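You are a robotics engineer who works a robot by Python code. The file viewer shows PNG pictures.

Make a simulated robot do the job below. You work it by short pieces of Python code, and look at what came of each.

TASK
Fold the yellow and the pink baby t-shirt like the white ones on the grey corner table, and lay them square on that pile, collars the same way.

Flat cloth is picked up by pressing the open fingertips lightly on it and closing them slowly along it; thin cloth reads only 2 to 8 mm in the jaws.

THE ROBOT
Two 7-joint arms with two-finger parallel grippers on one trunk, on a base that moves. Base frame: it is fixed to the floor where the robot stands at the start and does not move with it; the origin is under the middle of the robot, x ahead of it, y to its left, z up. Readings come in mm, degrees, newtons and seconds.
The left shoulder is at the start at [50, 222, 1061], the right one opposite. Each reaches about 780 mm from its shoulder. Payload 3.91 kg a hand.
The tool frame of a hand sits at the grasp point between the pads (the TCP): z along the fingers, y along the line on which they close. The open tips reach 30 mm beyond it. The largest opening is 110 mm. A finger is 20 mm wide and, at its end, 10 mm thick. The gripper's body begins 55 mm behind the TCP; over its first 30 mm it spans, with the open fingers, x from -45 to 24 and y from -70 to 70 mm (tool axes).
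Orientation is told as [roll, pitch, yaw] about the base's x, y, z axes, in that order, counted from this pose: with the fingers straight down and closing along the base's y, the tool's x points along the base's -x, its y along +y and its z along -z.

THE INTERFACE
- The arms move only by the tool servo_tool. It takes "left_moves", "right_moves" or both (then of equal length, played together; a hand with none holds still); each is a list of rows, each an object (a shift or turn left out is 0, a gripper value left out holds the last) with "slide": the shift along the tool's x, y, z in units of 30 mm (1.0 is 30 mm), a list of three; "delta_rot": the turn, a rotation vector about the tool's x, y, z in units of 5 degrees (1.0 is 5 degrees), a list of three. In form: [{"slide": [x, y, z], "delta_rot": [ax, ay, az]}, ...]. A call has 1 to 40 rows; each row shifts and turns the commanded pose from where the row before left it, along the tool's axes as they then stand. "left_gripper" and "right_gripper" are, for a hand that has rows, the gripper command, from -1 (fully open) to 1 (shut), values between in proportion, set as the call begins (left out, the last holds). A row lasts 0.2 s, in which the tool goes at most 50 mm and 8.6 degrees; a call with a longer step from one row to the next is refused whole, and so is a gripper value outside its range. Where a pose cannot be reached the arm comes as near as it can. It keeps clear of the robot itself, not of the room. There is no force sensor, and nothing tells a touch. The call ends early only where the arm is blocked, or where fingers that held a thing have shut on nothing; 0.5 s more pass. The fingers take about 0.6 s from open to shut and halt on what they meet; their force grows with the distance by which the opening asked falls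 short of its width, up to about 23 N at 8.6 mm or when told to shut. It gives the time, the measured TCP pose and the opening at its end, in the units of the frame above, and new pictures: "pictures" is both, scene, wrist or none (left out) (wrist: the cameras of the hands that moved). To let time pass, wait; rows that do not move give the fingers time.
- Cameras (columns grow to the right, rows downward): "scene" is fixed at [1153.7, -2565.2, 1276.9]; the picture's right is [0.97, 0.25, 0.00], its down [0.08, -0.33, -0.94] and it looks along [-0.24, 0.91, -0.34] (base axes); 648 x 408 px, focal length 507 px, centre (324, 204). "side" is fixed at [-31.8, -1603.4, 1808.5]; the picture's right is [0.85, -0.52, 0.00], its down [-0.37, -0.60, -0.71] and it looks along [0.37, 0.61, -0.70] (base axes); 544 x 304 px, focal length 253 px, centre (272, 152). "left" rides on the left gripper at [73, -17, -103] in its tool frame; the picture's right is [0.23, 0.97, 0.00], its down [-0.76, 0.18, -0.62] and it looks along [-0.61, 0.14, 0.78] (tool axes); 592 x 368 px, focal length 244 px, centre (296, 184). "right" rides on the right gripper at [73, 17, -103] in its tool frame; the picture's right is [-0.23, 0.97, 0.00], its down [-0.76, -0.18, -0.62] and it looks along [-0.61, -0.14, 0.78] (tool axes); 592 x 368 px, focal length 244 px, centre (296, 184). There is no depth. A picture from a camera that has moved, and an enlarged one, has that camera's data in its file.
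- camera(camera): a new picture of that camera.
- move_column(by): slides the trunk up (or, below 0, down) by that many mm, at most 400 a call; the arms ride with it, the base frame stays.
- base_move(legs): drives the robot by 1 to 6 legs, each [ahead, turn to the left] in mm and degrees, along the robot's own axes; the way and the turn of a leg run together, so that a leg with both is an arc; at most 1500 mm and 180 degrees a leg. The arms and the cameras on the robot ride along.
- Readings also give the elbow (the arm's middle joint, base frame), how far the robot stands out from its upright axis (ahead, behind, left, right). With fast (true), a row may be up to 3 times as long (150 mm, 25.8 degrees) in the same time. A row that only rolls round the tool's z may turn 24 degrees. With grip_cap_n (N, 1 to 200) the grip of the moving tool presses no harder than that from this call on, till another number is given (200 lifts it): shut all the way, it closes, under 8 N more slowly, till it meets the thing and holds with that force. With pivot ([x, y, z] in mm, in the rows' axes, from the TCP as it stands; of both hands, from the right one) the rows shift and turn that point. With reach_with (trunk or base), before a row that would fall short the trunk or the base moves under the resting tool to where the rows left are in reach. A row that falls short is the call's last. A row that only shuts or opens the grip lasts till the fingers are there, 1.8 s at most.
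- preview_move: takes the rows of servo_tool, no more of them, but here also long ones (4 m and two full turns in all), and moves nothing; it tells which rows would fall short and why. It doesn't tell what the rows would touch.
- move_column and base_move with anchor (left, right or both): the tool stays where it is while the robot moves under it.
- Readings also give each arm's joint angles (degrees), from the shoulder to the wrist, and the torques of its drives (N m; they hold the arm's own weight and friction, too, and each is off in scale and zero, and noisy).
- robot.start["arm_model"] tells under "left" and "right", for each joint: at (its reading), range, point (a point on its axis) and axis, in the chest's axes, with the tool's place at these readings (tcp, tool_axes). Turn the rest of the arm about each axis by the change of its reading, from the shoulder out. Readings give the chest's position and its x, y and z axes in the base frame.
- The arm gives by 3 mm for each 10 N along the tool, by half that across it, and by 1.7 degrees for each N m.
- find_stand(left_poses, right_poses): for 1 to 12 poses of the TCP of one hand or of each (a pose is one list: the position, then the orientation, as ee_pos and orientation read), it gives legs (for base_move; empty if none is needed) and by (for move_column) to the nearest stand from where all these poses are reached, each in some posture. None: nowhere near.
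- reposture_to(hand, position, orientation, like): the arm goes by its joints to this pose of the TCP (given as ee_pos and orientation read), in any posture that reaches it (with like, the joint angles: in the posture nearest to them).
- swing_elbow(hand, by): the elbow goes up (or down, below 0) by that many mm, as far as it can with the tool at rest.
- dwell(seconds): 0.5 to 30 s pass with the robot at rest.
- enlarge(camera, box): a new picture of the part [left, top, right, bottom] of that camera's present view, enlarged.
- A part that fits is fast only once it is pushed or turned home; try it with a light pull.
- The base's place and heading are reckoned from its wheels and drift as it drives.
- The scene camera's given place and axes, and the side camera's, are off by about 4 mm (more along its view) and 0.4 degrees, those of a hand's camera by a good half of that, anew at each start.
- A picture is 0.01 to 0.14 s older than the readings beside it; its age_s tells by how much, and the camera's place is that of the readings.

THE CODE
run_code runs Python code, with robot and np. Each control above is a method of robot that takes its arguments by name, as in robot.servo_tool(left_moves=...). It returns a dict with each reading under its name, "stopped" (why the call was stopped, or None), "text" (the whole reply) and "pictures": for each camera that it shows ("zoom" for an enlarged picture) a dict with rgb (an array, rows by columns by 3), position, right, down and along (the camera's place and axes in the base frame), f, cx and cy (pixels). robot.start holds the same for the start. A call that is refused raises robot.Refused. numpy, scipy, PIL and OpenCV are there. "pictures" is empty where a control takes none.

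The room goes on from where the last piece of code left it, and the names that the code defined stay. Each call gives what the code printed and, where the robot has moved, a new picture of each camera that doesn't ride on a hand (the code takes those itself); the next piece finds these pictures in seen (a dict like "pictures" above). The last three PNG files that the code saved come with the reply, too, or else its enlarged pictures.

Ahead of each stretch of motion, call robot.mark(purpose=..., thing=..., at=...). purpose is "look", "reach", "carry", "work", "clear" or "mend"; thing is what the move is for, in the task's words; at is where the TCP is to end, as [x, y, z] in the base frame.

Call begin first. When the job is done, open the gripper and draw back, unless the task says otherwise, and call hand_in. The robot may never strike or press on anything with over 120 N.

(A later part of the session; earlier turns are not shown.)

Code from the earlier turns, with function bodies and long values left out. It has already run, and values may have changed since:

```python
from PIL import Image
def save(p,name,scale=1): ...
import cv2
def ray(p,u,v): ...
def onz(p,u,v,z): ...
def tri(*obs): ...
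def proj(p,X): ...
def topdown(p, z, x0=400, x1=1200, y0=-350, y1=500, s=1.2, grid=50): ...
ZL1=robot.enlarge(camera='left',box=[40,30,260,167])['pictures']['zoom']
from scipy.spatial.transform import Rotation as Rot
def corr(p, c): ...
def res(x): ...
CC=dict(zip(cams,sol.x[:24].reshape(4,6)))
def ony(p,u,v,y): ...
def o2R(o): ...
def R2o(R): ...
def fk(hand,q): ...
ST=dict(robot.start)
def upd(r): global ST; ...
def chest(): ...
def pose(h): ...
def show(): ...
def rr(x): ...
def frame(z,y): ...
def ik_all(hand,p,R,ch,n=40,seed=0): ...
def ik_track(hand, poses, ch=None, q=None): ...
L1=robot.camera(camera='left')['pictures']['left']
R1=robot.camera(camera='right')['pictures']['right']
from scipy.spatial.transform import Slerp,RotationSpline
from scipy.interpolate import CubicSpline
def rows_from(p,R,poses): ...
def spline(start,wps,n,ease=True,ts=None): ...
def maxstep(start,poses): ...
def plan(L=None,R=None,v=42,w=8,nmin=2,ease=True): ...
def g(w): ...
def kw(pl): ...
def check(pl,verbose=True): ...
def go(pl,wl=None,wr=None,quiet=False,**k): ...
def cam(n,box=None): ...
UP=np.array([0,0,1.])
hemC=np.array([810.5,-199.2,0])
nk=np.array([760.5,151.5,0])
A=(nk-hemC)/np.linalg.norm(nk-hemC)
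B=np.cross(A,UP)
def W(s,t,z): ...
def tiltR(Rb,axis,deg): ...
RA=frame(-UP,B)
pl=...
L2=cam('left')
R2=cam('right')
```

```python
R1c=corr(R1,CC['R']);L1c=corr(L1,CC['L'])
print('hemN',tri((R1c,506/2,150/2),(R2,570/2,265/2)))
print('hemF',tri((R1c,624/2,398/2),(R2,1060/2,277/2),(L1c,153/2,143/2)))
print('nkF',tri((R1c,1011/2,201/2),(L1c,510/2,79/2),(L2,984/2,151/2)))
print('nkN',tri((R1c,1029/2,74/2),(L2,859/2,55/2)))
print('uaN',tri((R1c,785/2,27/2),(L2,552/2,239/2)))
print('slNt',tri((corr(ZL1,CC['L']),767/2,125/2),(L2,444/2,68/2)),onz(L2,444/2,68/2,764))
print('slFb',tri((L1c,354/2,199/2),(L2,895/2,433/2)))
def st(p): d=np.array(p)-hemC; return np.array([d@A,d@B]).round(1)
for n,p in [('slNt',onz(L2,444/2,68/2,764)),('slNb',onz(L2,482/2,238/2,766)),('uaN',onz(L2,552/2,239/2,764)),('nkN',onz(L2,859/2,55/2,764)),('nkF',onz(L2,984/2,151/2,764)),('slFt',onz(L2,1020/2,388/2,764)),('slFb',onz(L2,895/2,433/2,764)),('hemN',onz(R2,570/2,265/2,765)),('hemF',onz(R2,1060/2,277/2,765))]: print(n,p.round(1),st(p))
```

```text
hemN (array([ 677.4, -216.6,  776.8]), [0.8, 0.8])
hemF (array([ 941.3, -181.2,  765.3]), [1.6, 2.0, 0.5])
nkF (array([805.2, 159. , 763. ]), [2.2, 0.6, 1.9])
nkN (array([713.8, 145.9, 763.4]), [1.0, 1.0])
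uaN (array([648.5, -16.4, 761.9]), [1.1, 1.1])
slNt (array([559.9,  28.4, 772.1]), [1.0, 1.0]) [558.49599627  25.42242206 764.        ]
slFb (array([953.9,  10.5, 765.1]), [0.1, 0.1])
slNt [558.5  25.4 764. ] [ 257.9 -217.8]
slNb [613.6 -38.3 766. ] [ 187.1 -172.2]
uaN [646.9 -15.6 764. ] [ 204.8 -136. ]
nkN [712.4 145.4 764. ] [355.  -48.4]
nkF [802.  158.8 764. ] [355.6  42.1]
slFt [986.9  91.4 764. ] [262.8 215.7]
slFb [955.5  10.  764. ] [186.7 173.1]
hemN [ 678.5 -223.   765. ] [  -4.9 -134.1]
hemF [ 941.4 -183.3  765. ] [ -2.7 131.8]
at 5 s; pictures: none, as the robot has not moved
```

```python
def cat(*pls):
    return {h:sum([p[h] for p in pls],[]) for h in pls[0]}
def lin(a,b,n): return spline(a,[b],n,ease=False)
pl=plan(L=[(W(250,-198,835),tiltR(RA,UP,2)),(W(250,-201,798),RA)],R=[(W(26,-121,835),tiltR(RA,UP,2)),(W(24,-121,798),RA)],v=35)
pl=cat(pl,{'left':lin(pl['left'][-1],(W(250,-201,789),RA),2),'right':lin(pl['right'][-1],(W(24,-121,789),RA),2)})
check(pl)
tq0={h:ST[h+'_joint torques'] for h in('left','right')}
go(pl)
L3=cam('left',[160,60,440,234]);R3=cam('right',[160,60,440,234]);save(L3,'a.png',2);save(R3,'b.png',2)
print(tq0,ST['left_joint torques'],ST['right_joint torques'])
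```

```text
rows 8 every row is in reach
left end q [ 115.    4. -129.  123.   94.  -47.   26.] elbow [ 623.  227. 1175.] max elbow y 289.0 min elbow z 1175.0 err 0.0
right end q [ 102.   46. -122.  114.  -91.   66.  -32.] elbow [ 564. -424. 1099.] max elbow y -424.0 min elbow z 1099.0 err 0.0
left [576.7  20.  792.1] [0.2, -0.1, -81.9] w 42.1 off [0.5 0.1 3.1] [-0.1 -0.2 -0. ] elbow [620.0, 226.0, 1179.0] q [115.9, 3.8, -128.8, 122.7, 95.8, -46.3, 25.6]
right [ 687.7 -191.8  792.3] [0.4, 0.0, -81.9] w 39.8 off [0.4 0.7 3.3] [ 0.1 -0.4 -0. ] elbow [563.0, -423.0, 1103.0] q [103.9, 45.6, -123.0, 114.5, -90.6, 65.0, -31.8]
t 6.7 chest [296.0, 0.0, 1060.4]
{'left': [9.15, 0.3, 4.31, -2.45, 0.19, -0.19, 0.1], 'right': [10.24, -1.64, 5.56, -0.64, -0.04, -0.11, -0.14]} [7.87, -0.21, 2.52, 0.07, 0.01, -0.09, 0.07] [8.61, -0.8, 3.35, 0.05, -0.1, -0.09, -0.04]
at 7 s; pictures: scene, side, a.png, b.png
```

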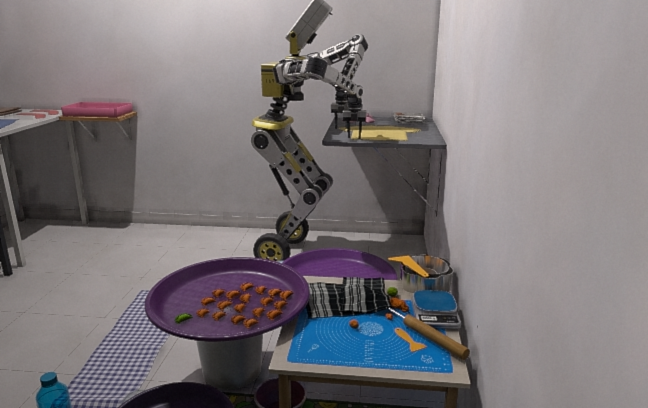

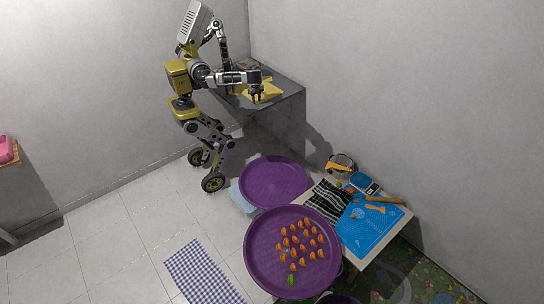

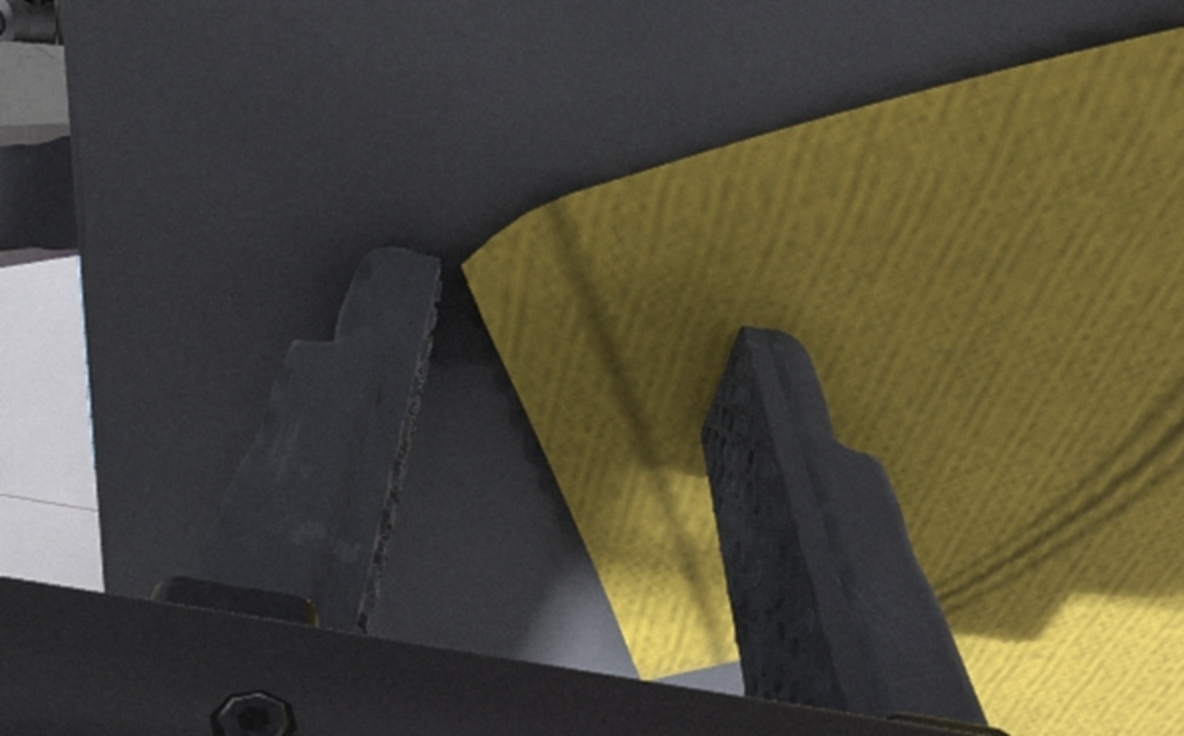

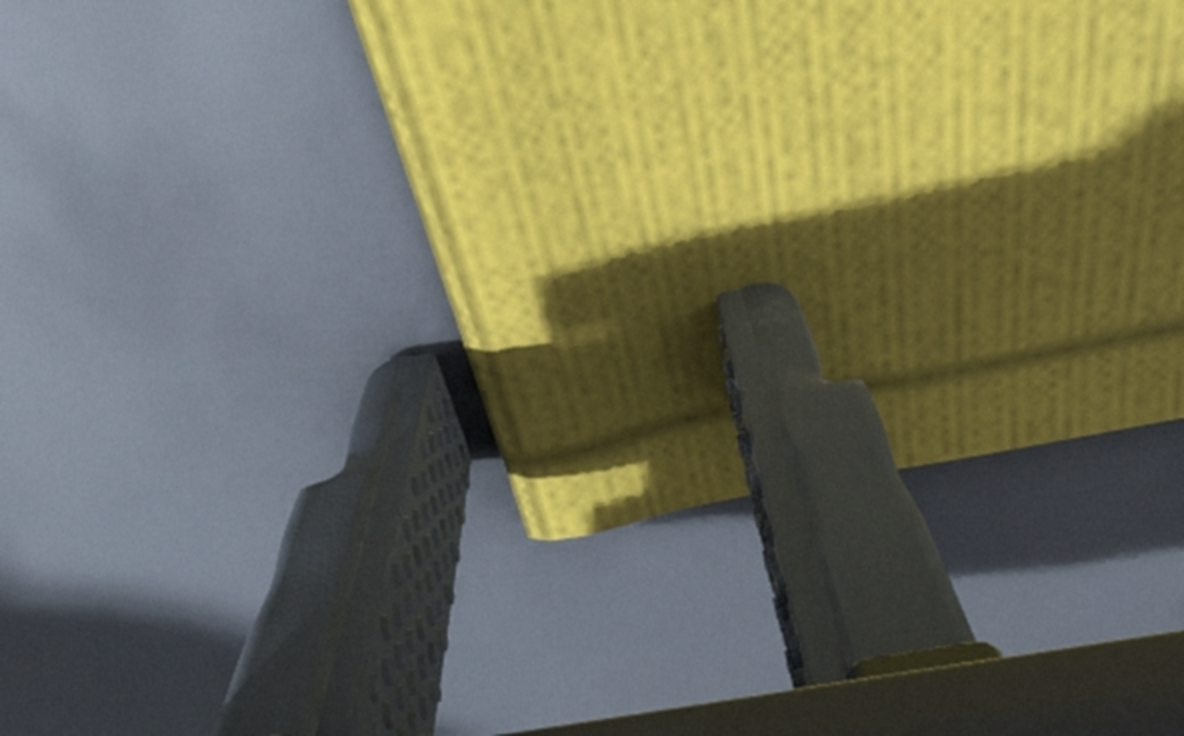

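```python
def shift(h,d,n,R=None):
    p,Rr=pose(h);return lin((p,Rr),(p+np.array(d),Rr if R is None else R),n)
def hold(ps,n): return ps+[ps[-1]]*n
pl={h:hold(shift(h,B*10-UP*0.8,3),4) for h in('left','right')}
go(pl,wl=0,wr=0,grip_cap_n=7)
L3=cam('left',[160,60,440,234]);R3=cam('right',[160,60,440,234]);save(L3,'a.png',2);save(R3,'b.png',2)
print(ST['left_joint torques'],ST['right_joint torques'])
```

```text
left [587.9  20.7 792.1] [0.4, -0.4, -82.1] w 3.9 off [ 1.3 -0.7  0.8] [-0.3 -0.2 -0.2] elbow [620.0, 229.0, 1180.0] q [116.0, 4.4, -129.5, 121.1, 96.6, -46.0, 22.8]
right [ 699.  -189.9  792.4] [0.9, -0.1, -81.9] w 3.7 off [1.4 0.5 0.9] [-0.  -0.5  0. ] elbow [568.0, -419.0, 1102.0] q [103.4, 44.4, -122.4, 112.2, -90.4, 64.9, -32.7]
t 9.6 chest [296.1, -0.1, 1060.6]
[6.07, -0.35, 1.81, 0.52, 0.54, -0.09, -0.01] [7.87, -1.41, 2.68, 0.58, 0.35, 0.14, -0.09]
at 10 s; pictures: scene, side, a.png, b.png
```

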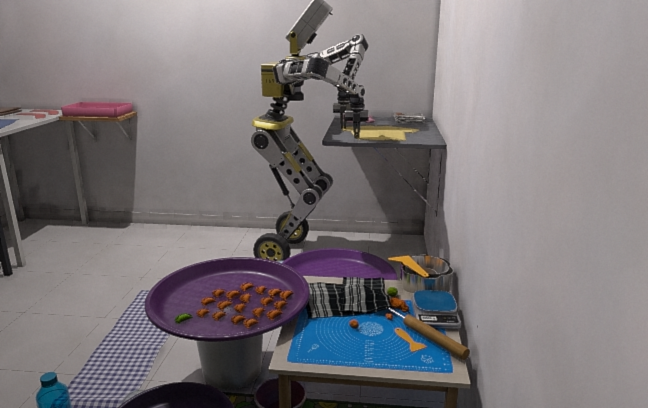

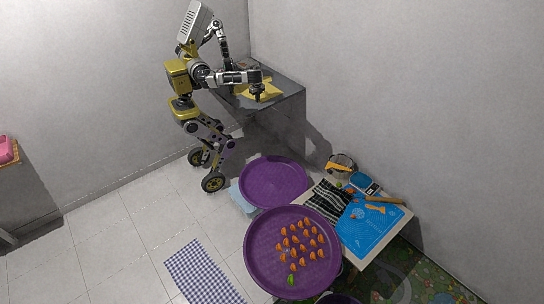

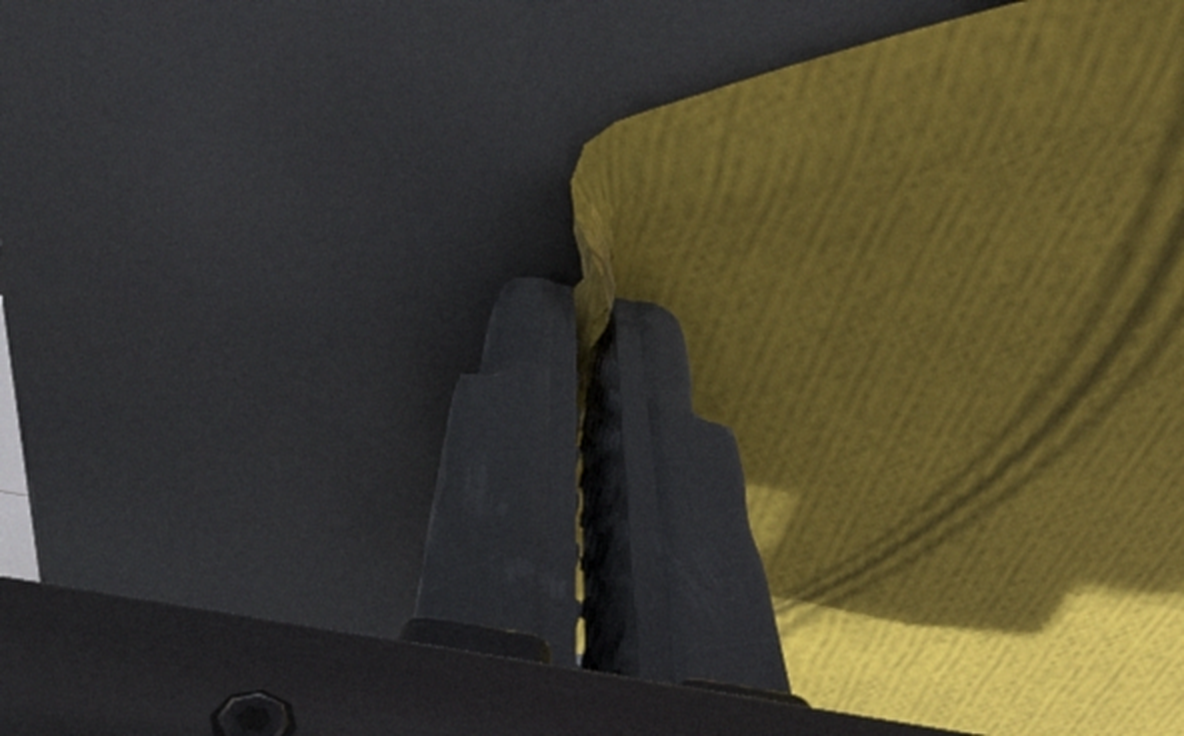

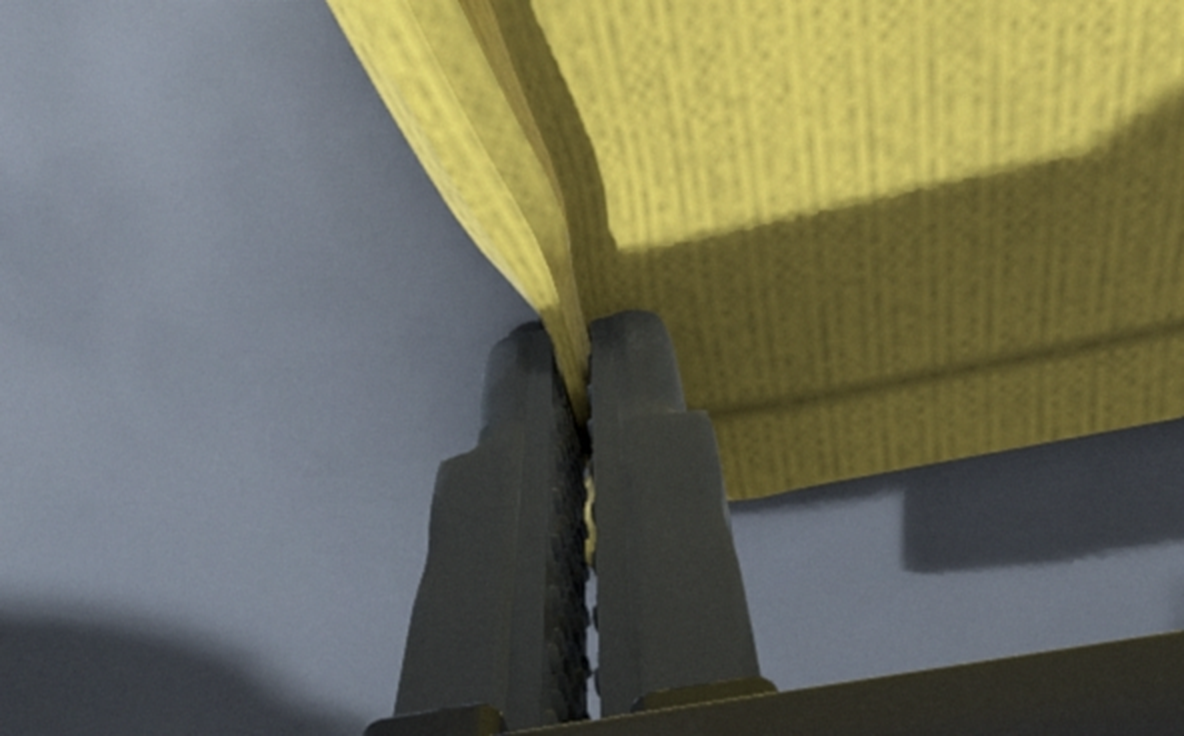

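```python
def tdst(p,z,s0=-60,s1=420,t0=-260,t1=260,sc=2,grid=25,O=None,a=None,b=None):
    # top-down in the shirt's frame: left = +s, up = +t
    O=hemC if O is None else O;a=A if a is None else a;b=B if b is None else b
    Wd=int((s1-s0)*sc);H=int((t1-t0)*sc)
    ss=s1-(np.arange(Wd)+.5)/sc;tt=t1-(np.arange(H)+.5)/sc
    T,S=np.meshgrid(tt,ss,indexing='ij')
    P=O+S[...,None]*a+T[...,None]*b;P[...,2]=z
    uv=proj(p,P).astype(np.float32)-.5
    im=cv2.remap(p['rgb'],uv[...,0],uv[...,1],cv2.INTER_CUBIC);im[((P-p['position'])@p['along'])<=0]=0
    ov=im.copy()
    for t in range(int(np.ceil(t0/grid))*grid,int(t1)+1,grid):
        r=int((t1-t)*sc);cv2.line(ov,(0,r),(Wd,r),(0,255,255),1)
    for s in range(int(np.ceil(s0/grid))*grid,int(s1)+1,grid):
        c=int((s1-s)*sc);cv2.line(ov,(c,0),(c,H),(0,255,255),1)
    im=cv2.addWeighted(im,.8,ov,.2,0)
    for t in range(int(np.ceil(t0/grid))*grid,int(t1)+1,grid): cv2.putText(im,str(t),(2,int((t1-t)*sc)+4),0,.4,(255,60,60),1)
    for s in range(int(np.ceil(s0/grid))*grid,int(s1)+1,grid): cv2.putText(im,str(s),(int((s1-s)*sc)-12,12),0,.4,(255,60,60),1)
    return im
def sv(im,n): Image.fromarray(im).save(n)
Dz=cam('side',[212,54,312,114]);Sz=cam('scene',[318,100,428,160])
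sv(tdst(Dz,766),'a.png');sv(tdst(cam('left'),766),'b.png');save(Sz,'c.png',2)
print(st(pose('left')[0]),st(pose('right')[0]))
```

```text
[ 249.1 -189.3] [  24.9 -109.1]
at 10 s; pictures: a.png, b.png, c.png
```

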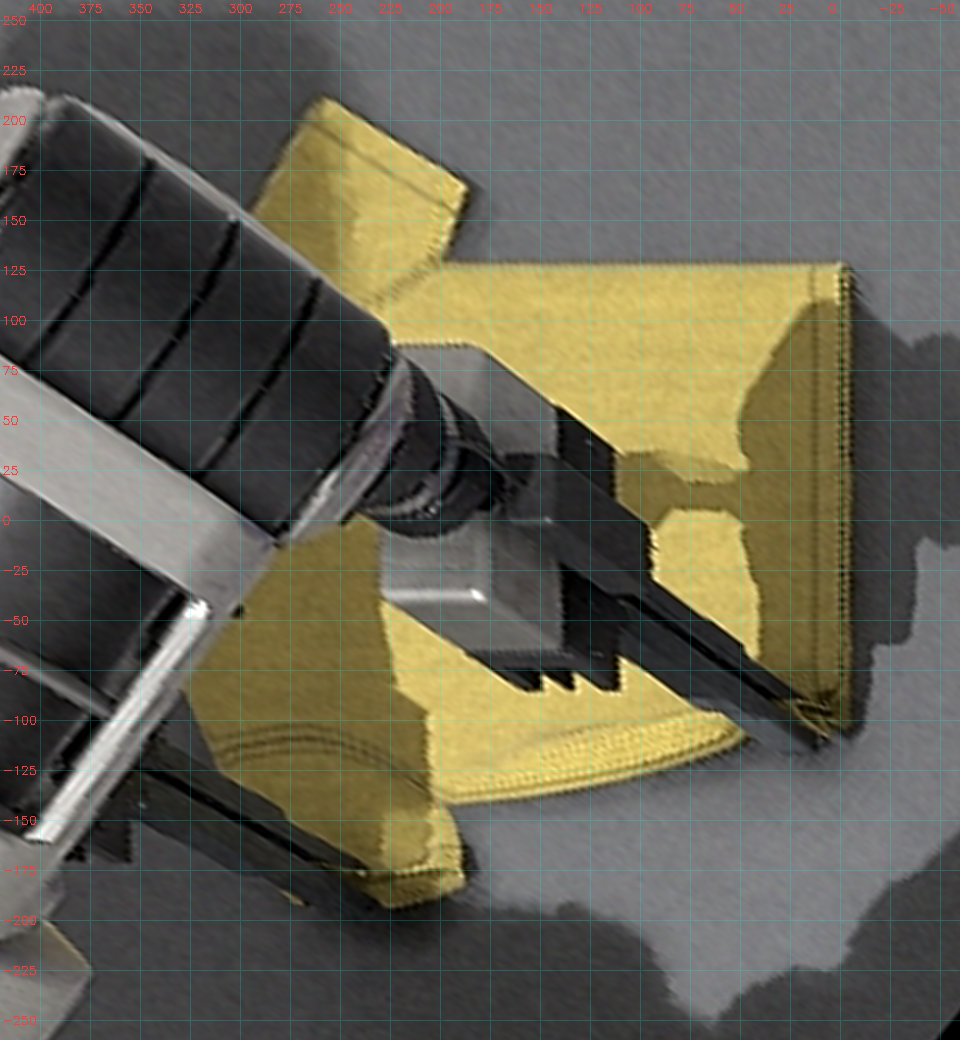

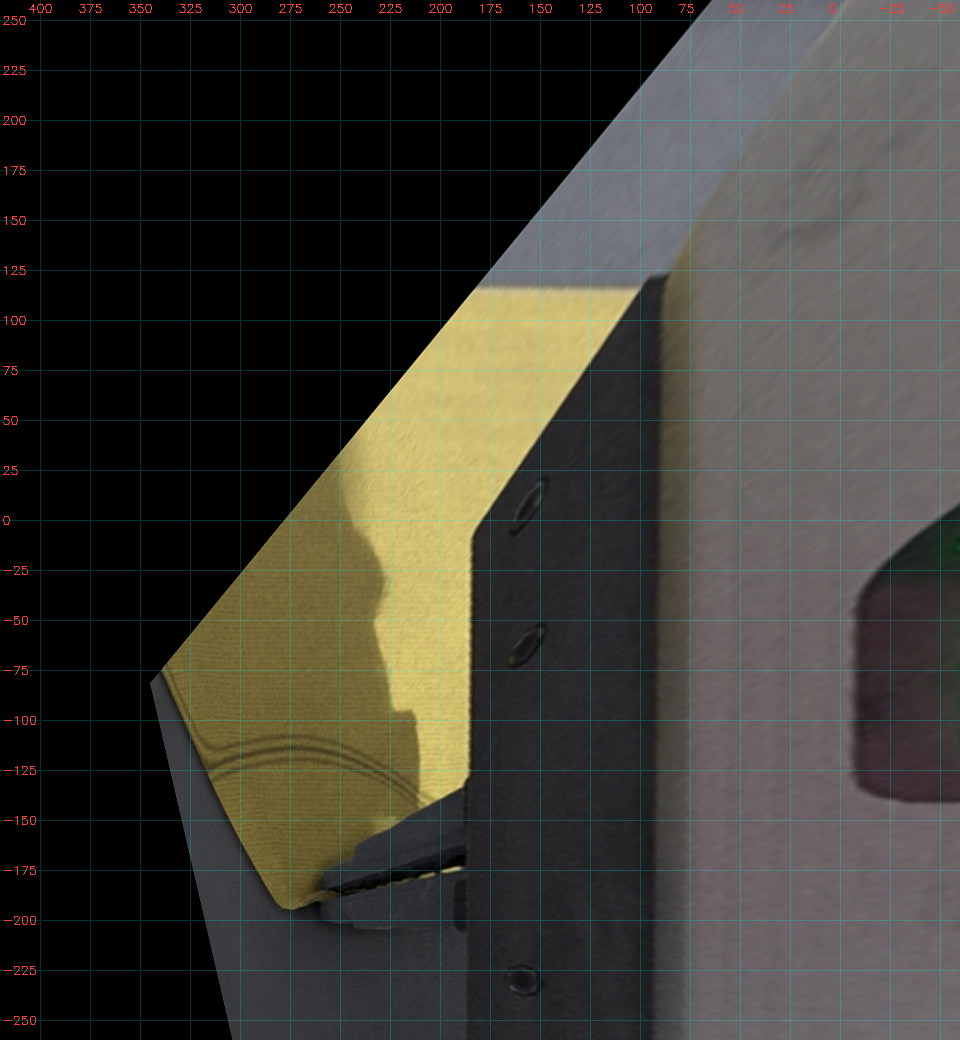

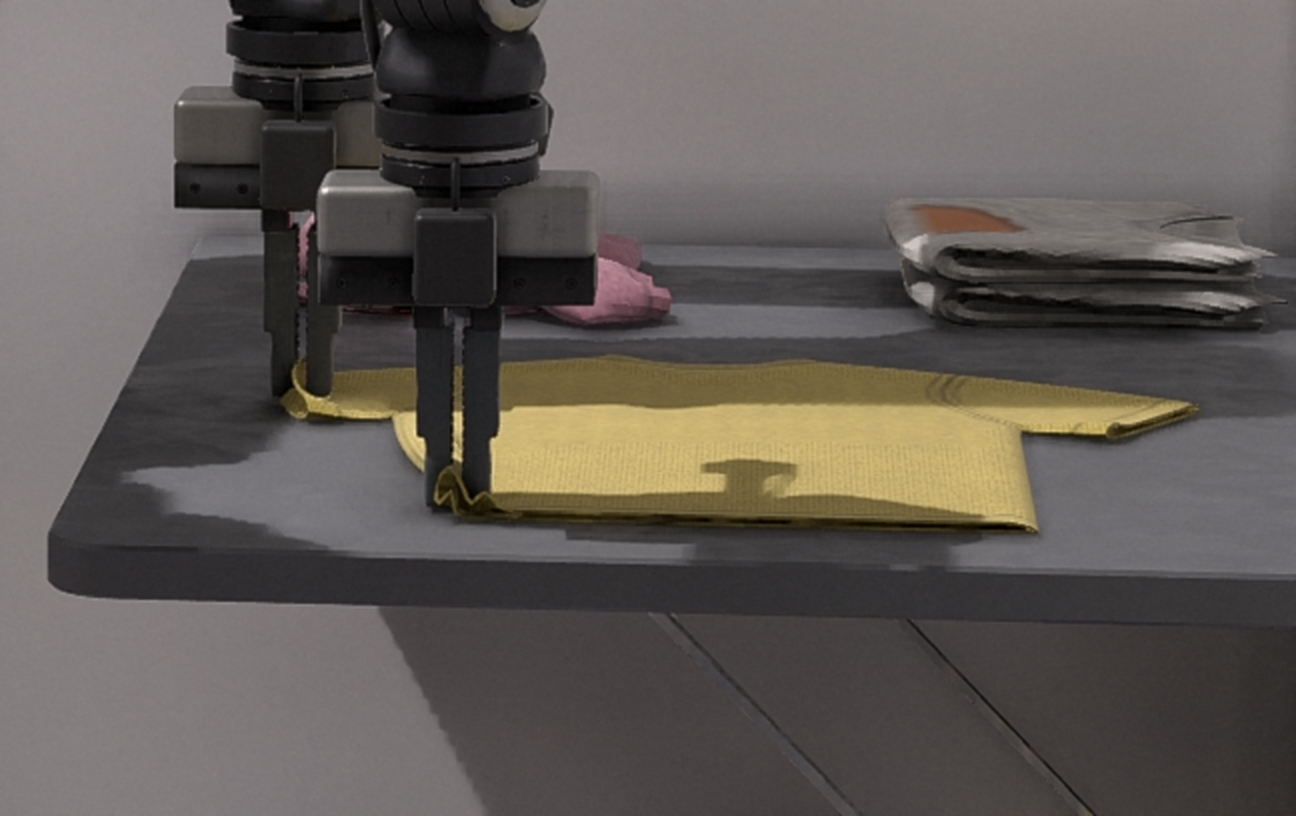

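```python
TZ=762.
def tip2tcp(p,R): return np.array(p)-30*R[:,2]
def arc(s0,s1,t0,t1,z0,z1,h,tilt1,Rb,n,axis=None,tilt0=0,Wf=None):
    Wf=Wf or W;axis=A if axis is None else axis
    out=[]
    for i in range(1,n+1):
        u=i/n;u=.6*u+.4*(3*u*u-2*u**3);th=np.pi*u;c=(1-np.cos(th))/2
        R=tiltR(Rb,axis,tilt0+(tilt1-tilt0)*u)
        out.append((tip2tcp(Wf(s0+(s1-s0)*c,t0+(t1-t0)*c,z0+(z1-z0)*c+h*np.sin(th)),R),R))
    return out
print(tiltR(RA,A,30)[:,2]@B)
pl={'left':arc(249,249,-189,24,TZ,TZ+17,85,18,RA,14),'right':arc(25,25,-109,-47,TZ,TZ+17,30,30,RA,14)}
pl={h:[(p+UP*4,R) for p,R in ps] for h,ps in pl.items()}
check(pl);print([maxstep(pose(h),ps) for h,ps in pl.items()])
```

```text
-0.49999999999999994
rows 14 every row is in reach
left end q [  94.    4. -119.   49.  126.  -84.  -44.] elbow [ 644.  225. 1074.] max elbow y 289.0 min elbow z 1074.0 err 0.0
right end q [  93.   19. -116.   57.  -61.   98.  -65.] elbow [ 633. -304. 1065.] max elbow y -304.0 min elbow z 1065.0 err 0.0
[(np.float64(29.494275929263594), np.float64(1.5376093294460633)), (np.float64(10.029121710944285), np.float64(2.562682215743441))]
at 10 s; pictures: scene, side
```

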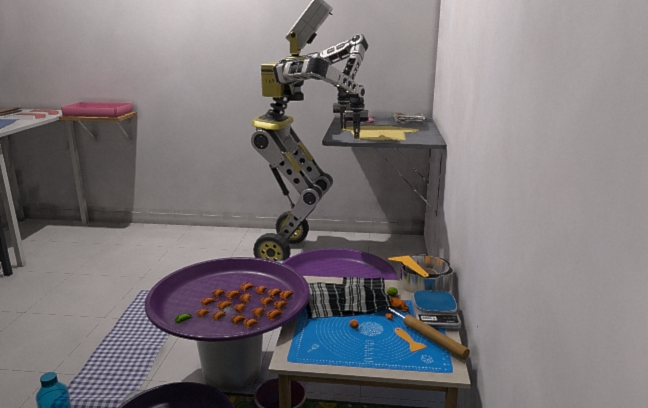

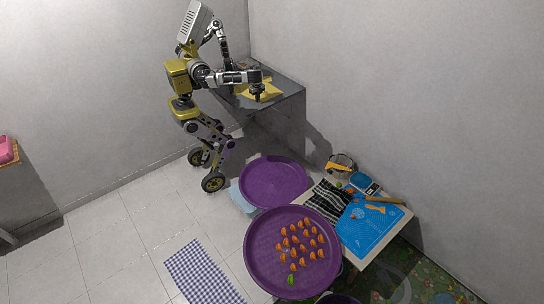

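```python
robot.mark(purpose='work',thing='yellow t-shirt, near side fold',at=pl['left'][-1][0].round().tolist())
go(pl,grip_cap_n=15)
def views(zs=768,s0=-60,s1=420,t0=-200,t1=260):
    global Dz,Sz,Lc,Rc
    Dz=cam('side',[212,54,312,114]);Sz=cam('scene',[318,95,438,160]);Lc=cam('left');Rc=cam('right')
    sv(tdst(Dz,zs,s0,s1,t0,t1),'a.png');save(Sz,'b.png',2)
    sv(cv2.resize(np.hstack([Lc['rgb'],Rc['rgb']]),None,fx=1.5,fy=1.5,interpolation=cv2.INTER_CUBIC),'c.png')
views()
```

```text
left [806.3  52.9 805.9] [-18.2, 0.3, -81.8] w 3.7 off [-2.   0.9 -5.6] [0.3 0.2 0.1] elbow [645.0, 227.0, 1070.0] q [93.5, 4.3, -118.1, 49.6, 125.1, -84.2, -43.7]
right [ 773.6 -180.   804.3] [-30.7, 0.1, -82.1] w 3.5 off [-1.7 -1.  -4.7] [ 0.   0.7 -0.2] elbow [634.0, -304.0, 1062.0] q [91.8, 19.3, -116.3, 56.7, -60.4, 97.6, -65.3]
t 12.8 chest [296.6, -0.3, 1061.4]
at 13 s; pictures: scene, side, a.png, b.png, c.png
```

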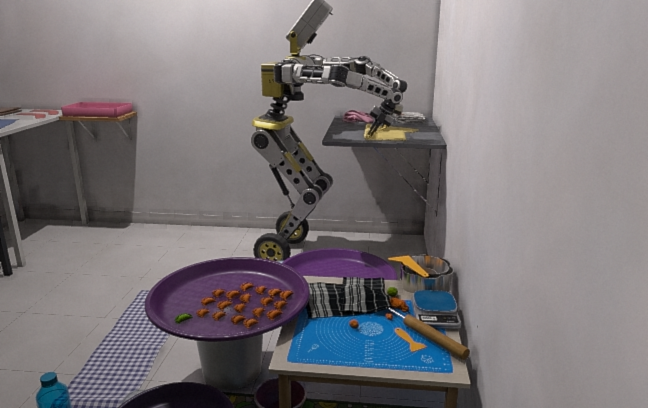

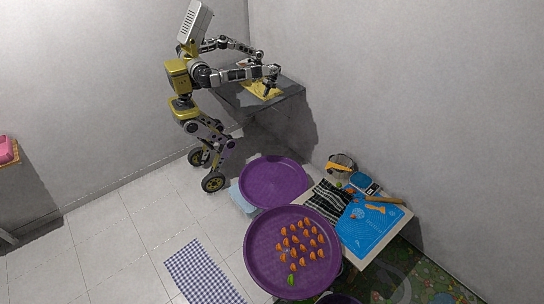

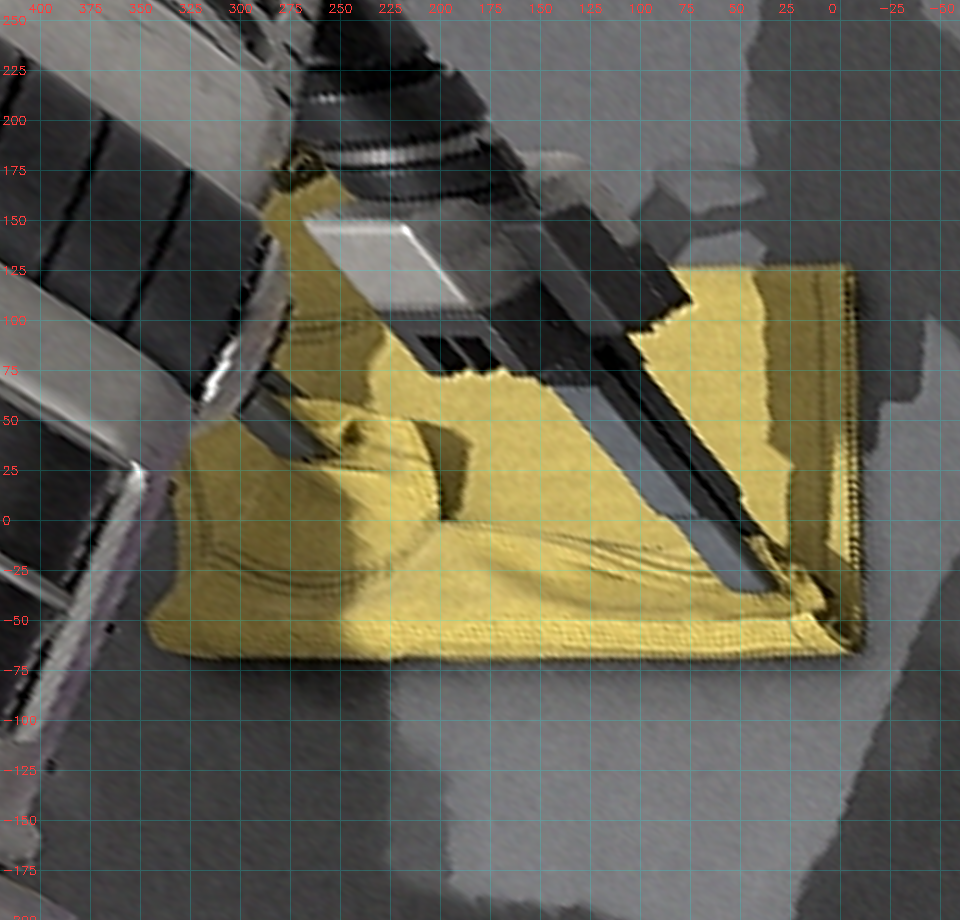

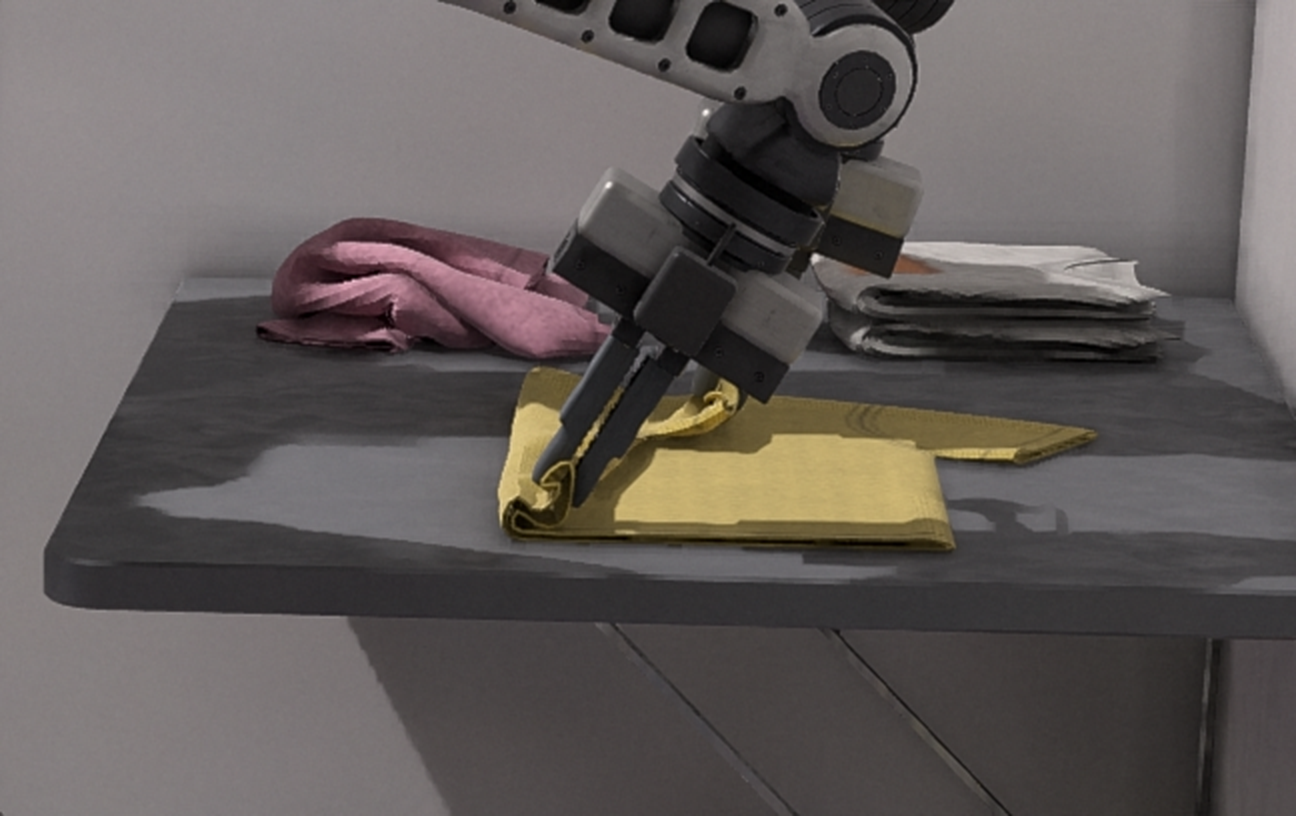

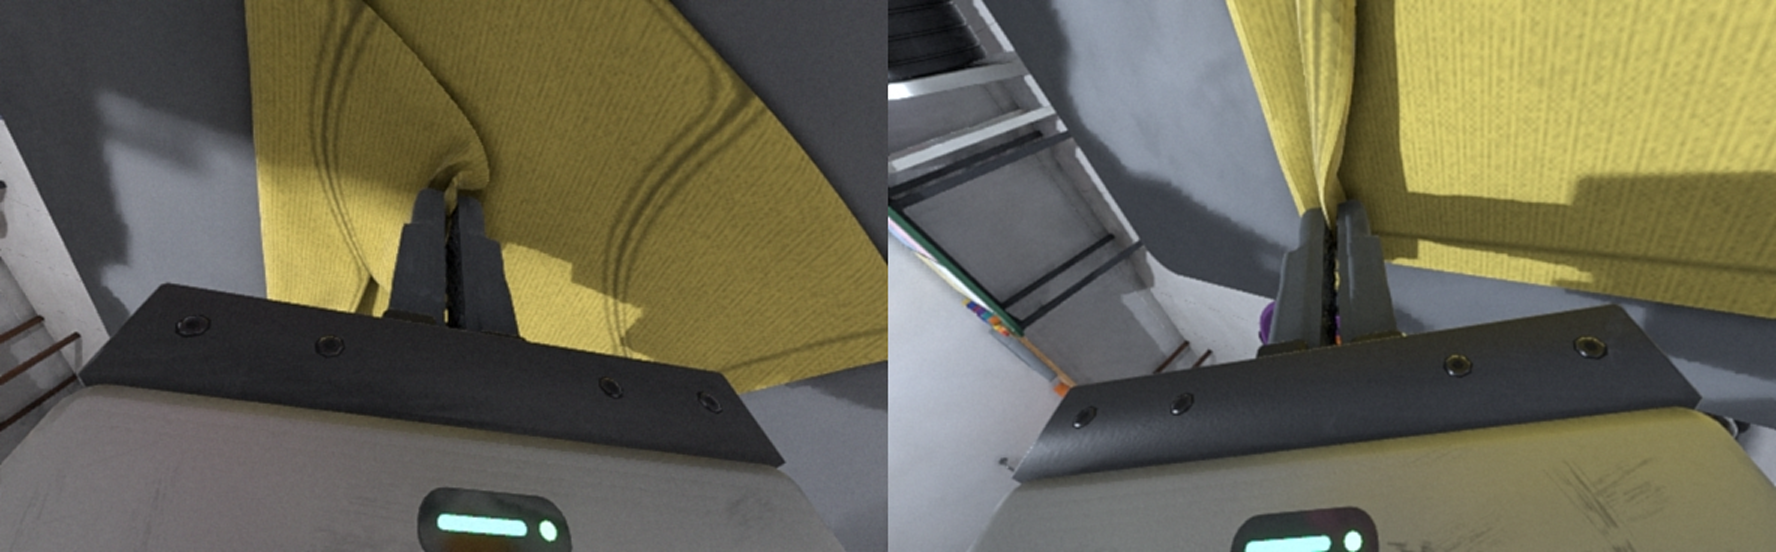

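```python
print([st(onz(Lc,u/1.5,v/1.5,769)) for u,v in [(245,3),(257,150),(266,290)]])
print([st(onz(Rc,(u-888)/1.5,v/1.5,769)) for u,v in [(1228,3),(1262,100),(1300,205)]])
print('armhole far',st(onz(Lc,735/1.5,85/1.5,766)))
sv(tdst(Lc,768,100,400,-150,250,2.5),'a.png');sv(tdst(Rc,768,-50,200,-150,200,2.5),'b.png')
```

```text
[array([298.4, -73.4]), array([241.4, -73.2]), array([151.3, -74.6])]
[array([101. , -75.9]), array([ 69.7, -74.8]), array([ 23.4, -72.4])]
armhole far [318.5  96.6]
at 13 s; pictures: a.png, b.png
```

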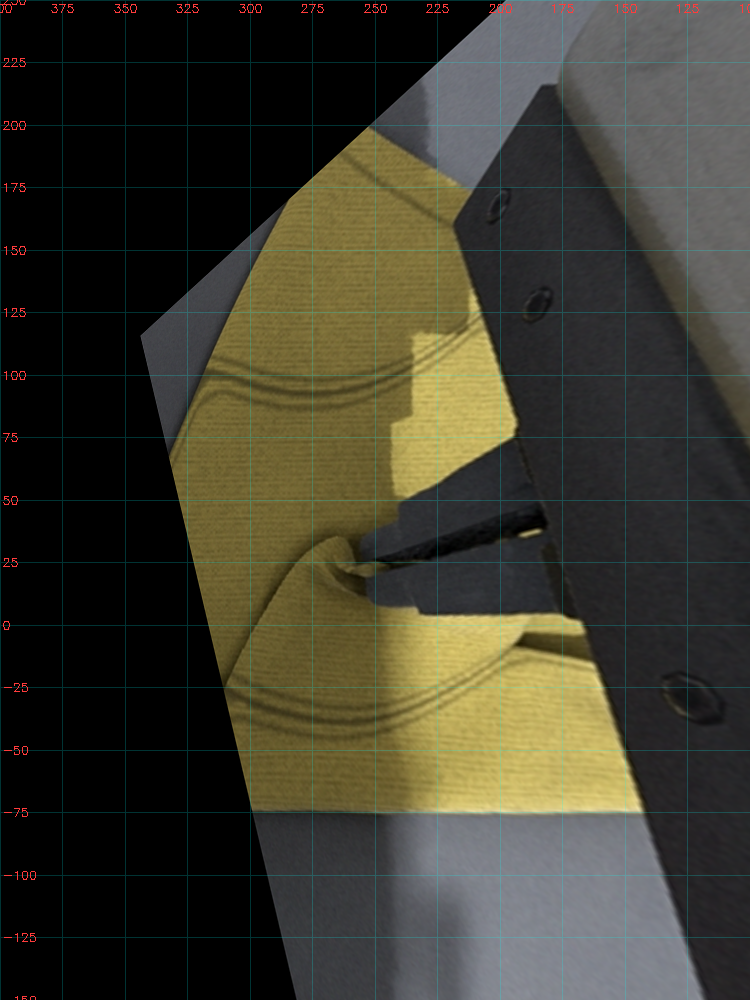

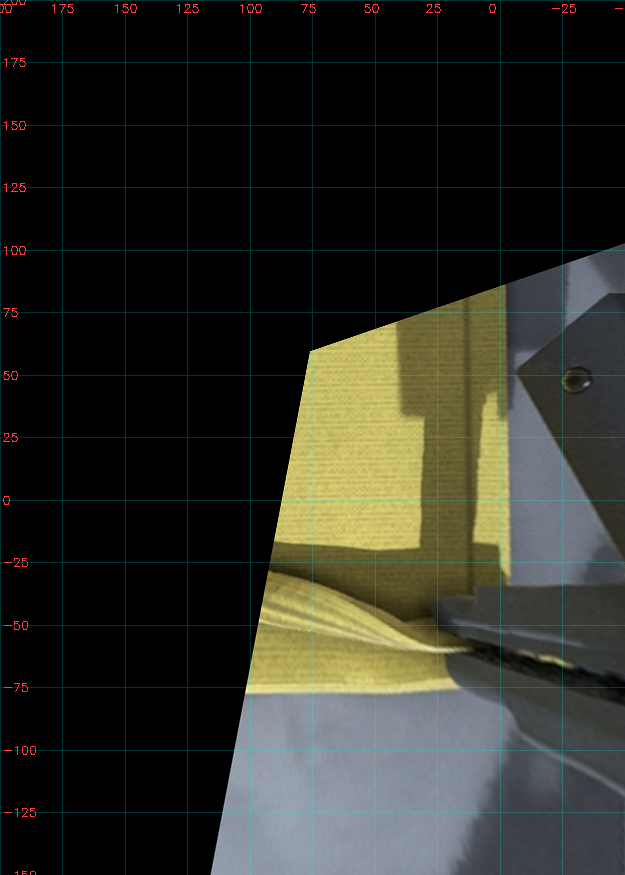

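```python
pl={h:shift(h,-B*10-UP*1,2) for h in('left','right')}
go(pl,quiet=True)
robot.mark(purpose='clear',thing='yellow t-shirt',at=W(250,90,880).round().tolist())
pL,RL=pose('left');pR,RR=pose('right')
pl={'left':[(pL+UP*2,RL),(pL+UP*8+B*6,RL)],'right':[(pR+UP*3,RR),(pR+UP*9+B*6,RR)]}
pl['left']+=spline(pl['left'][-1],[(pL+UP*25+B*25,RL),(W(250,80,880),RA)],7)
pl['right']+=spline(pl['right'][-1],[(pR+UP*25+B*25,RR),(W(25,60,880),RA)],7)
check(pl)
go(pl,wl=40,wr=38,grip_cap_n=200)
views()
```

```text
rows 9 every row is in reach
left end q [ 106.    6. -121.   57.  120.  -75.  -39.] elbow [ 636.  237. 1133.] max elbow y 237.0 min elbow z 1078.0 err 0.0
right end q [ 103.   22. -113.   62.  -71.   80.  -62.] elbow [ 624. -317. 1115.] max elbow y -289.0 min elbow z 1066.0 err 0.0
left [854.6  59.2 880. ] [0.1, -0.2, -81.7] w 39.6 off [ 0.2 -0.4  0. ] [-0.2 -0.1  0.2] elbow [636.0, 238.0, 1132.0] q [105.7, 6.4, -120.9, 57.4, 119.7, -75.3, -38.9]
right [ 866.4 -166.1  879.7] [0.2, 0.0, -81.7] w 38.4 off [ 0.  -0.1 -0.3] [ 0.  -0.2  0.2] elbow [624.0, -317.0, 1118.0] q [103.1, 21.9, -114.4, 62.2, -70.0, 78.9, -62.6]
t 16.1 chest [296.9, -0.3, 1061.7]
at 16 s; pictures: scene, side, a.png, b.png, c.png
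```

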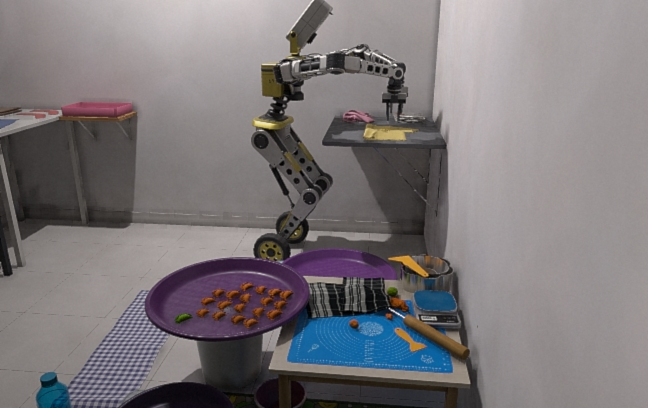

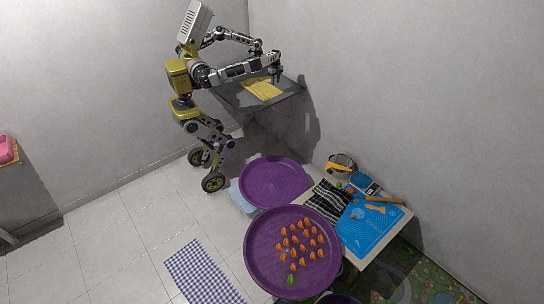

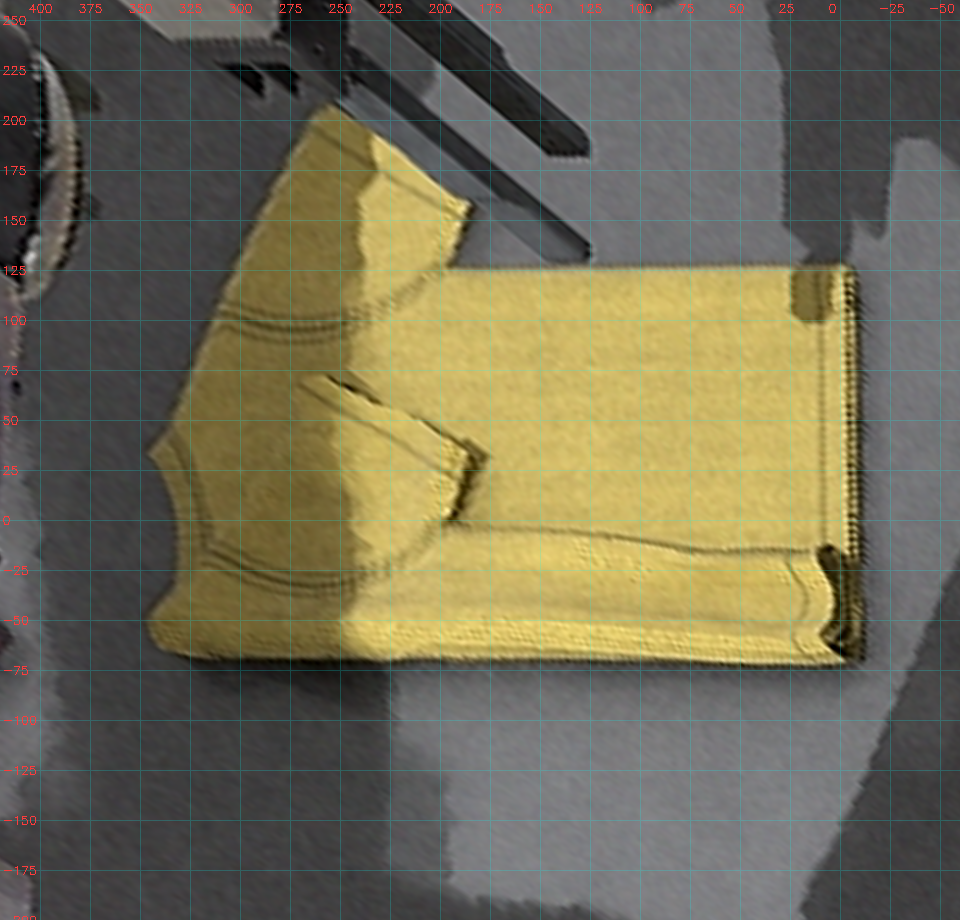

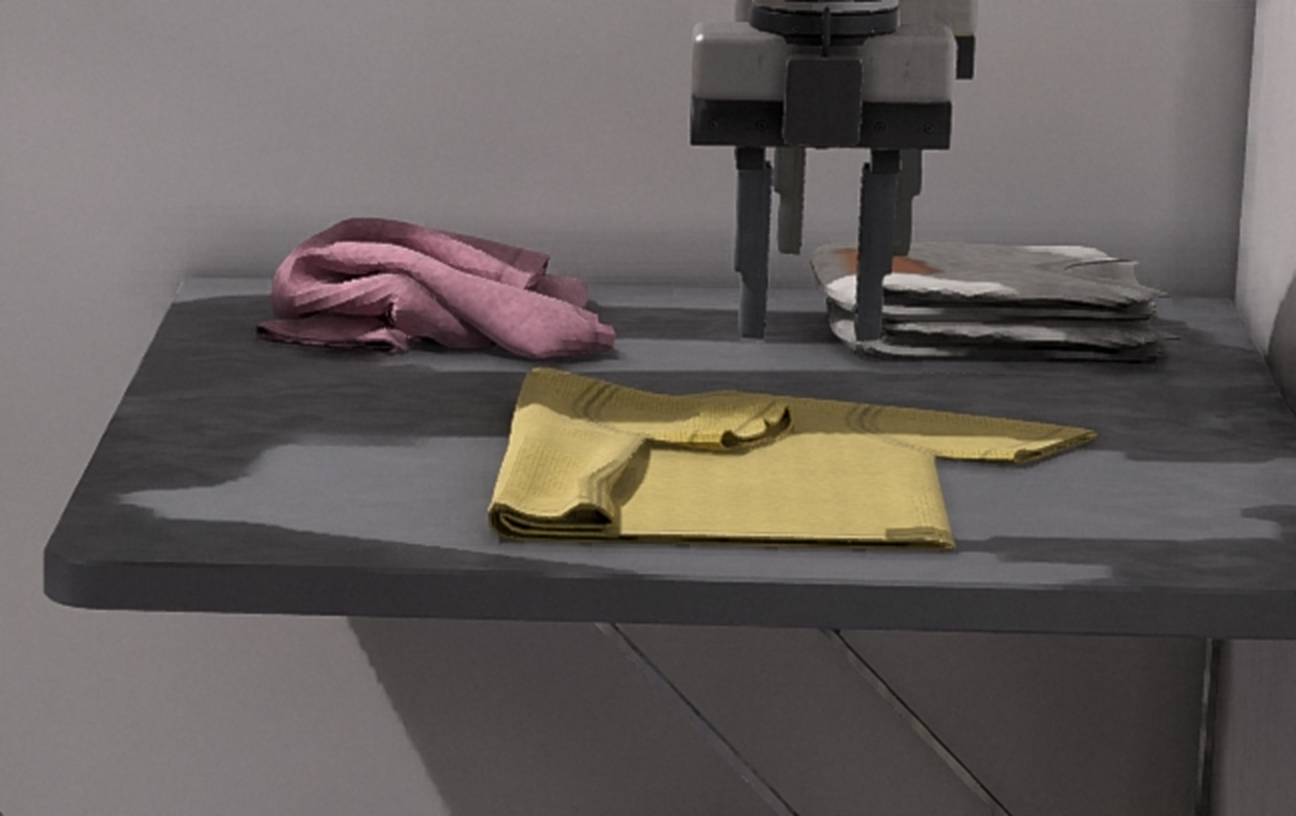

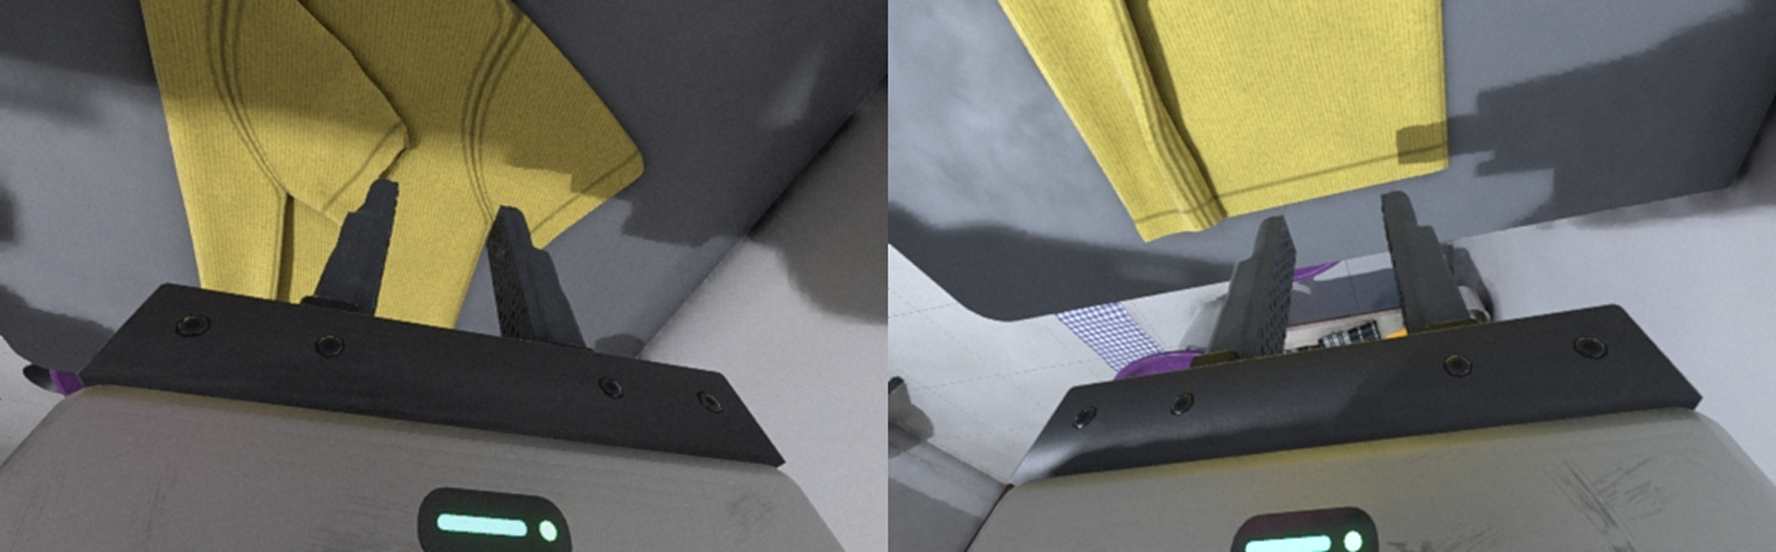

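```python
print('slFt',st(onz(Lc,644/1.5,170/1.5,766)),'hemF',st(onz(Rc,(1448-888)/1.5,168/1.5,766)),'near sleeve tip',st(onz(Lc,411/1.5,145/1.5,776)),'fold',st(onz(Lc,170/1.5,150/1.5,770)),st(onz(Rc,(1140-888)/1.5,238/1.5,772)))
robot.mark(purpose='reach',thing='yellow t-shirt, far sleeve and far hem corner',at=W(250,188,792).round().tolist())
upd(robot.base_move(legs=[[75,0]]));show()
L4,R4=Lc,Rc
Lc=cam('left');Rc=cam('right')
sv(tdst(Lc,766,100,400,-100,260,2.5),'a.png');sv(tdst(Rc,766,-50,200,-100,200,2.5),'b.png')
```

```text
slFt [261.6 205. ] hemF [ -3.4 127.2] near sleeve tip [246.9  62.3] fold [209.1 -74.5] [ -4.  -79.6]
stopped stopped in leg 1: the robot was blocked (the scanner: something stands in the base's way); the commanded pose is now the measured one
clock 18.4
left_ee_pos [863.3, 59.4, 880.1]
left_orientation [0.0, -0.2, -81.7]
left_width 39.6
left_joint angles [105.7, 6.4, -120.9, 57.4, 119.7, -75.4, -39.0]
left_elbow [645.0, 238.0, 1132.0]
right_ee_pos [874.9, -166.0, 879.8]
right_orientation [0.1, 0.0, -81.7]
right_width 38.4
right_joint angles [103.1, 21.9, -114.3, 62.2, -70.0, 79.0, -62.6]
right_elbow [633.0, -317.0, 1118.0]
robot x, y, heading [301.9, 1.2, -0.2]
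chest position [305.4, -0.3, 1061.7]
at 18 s; pictures: scene, side, a.png, b.png
```

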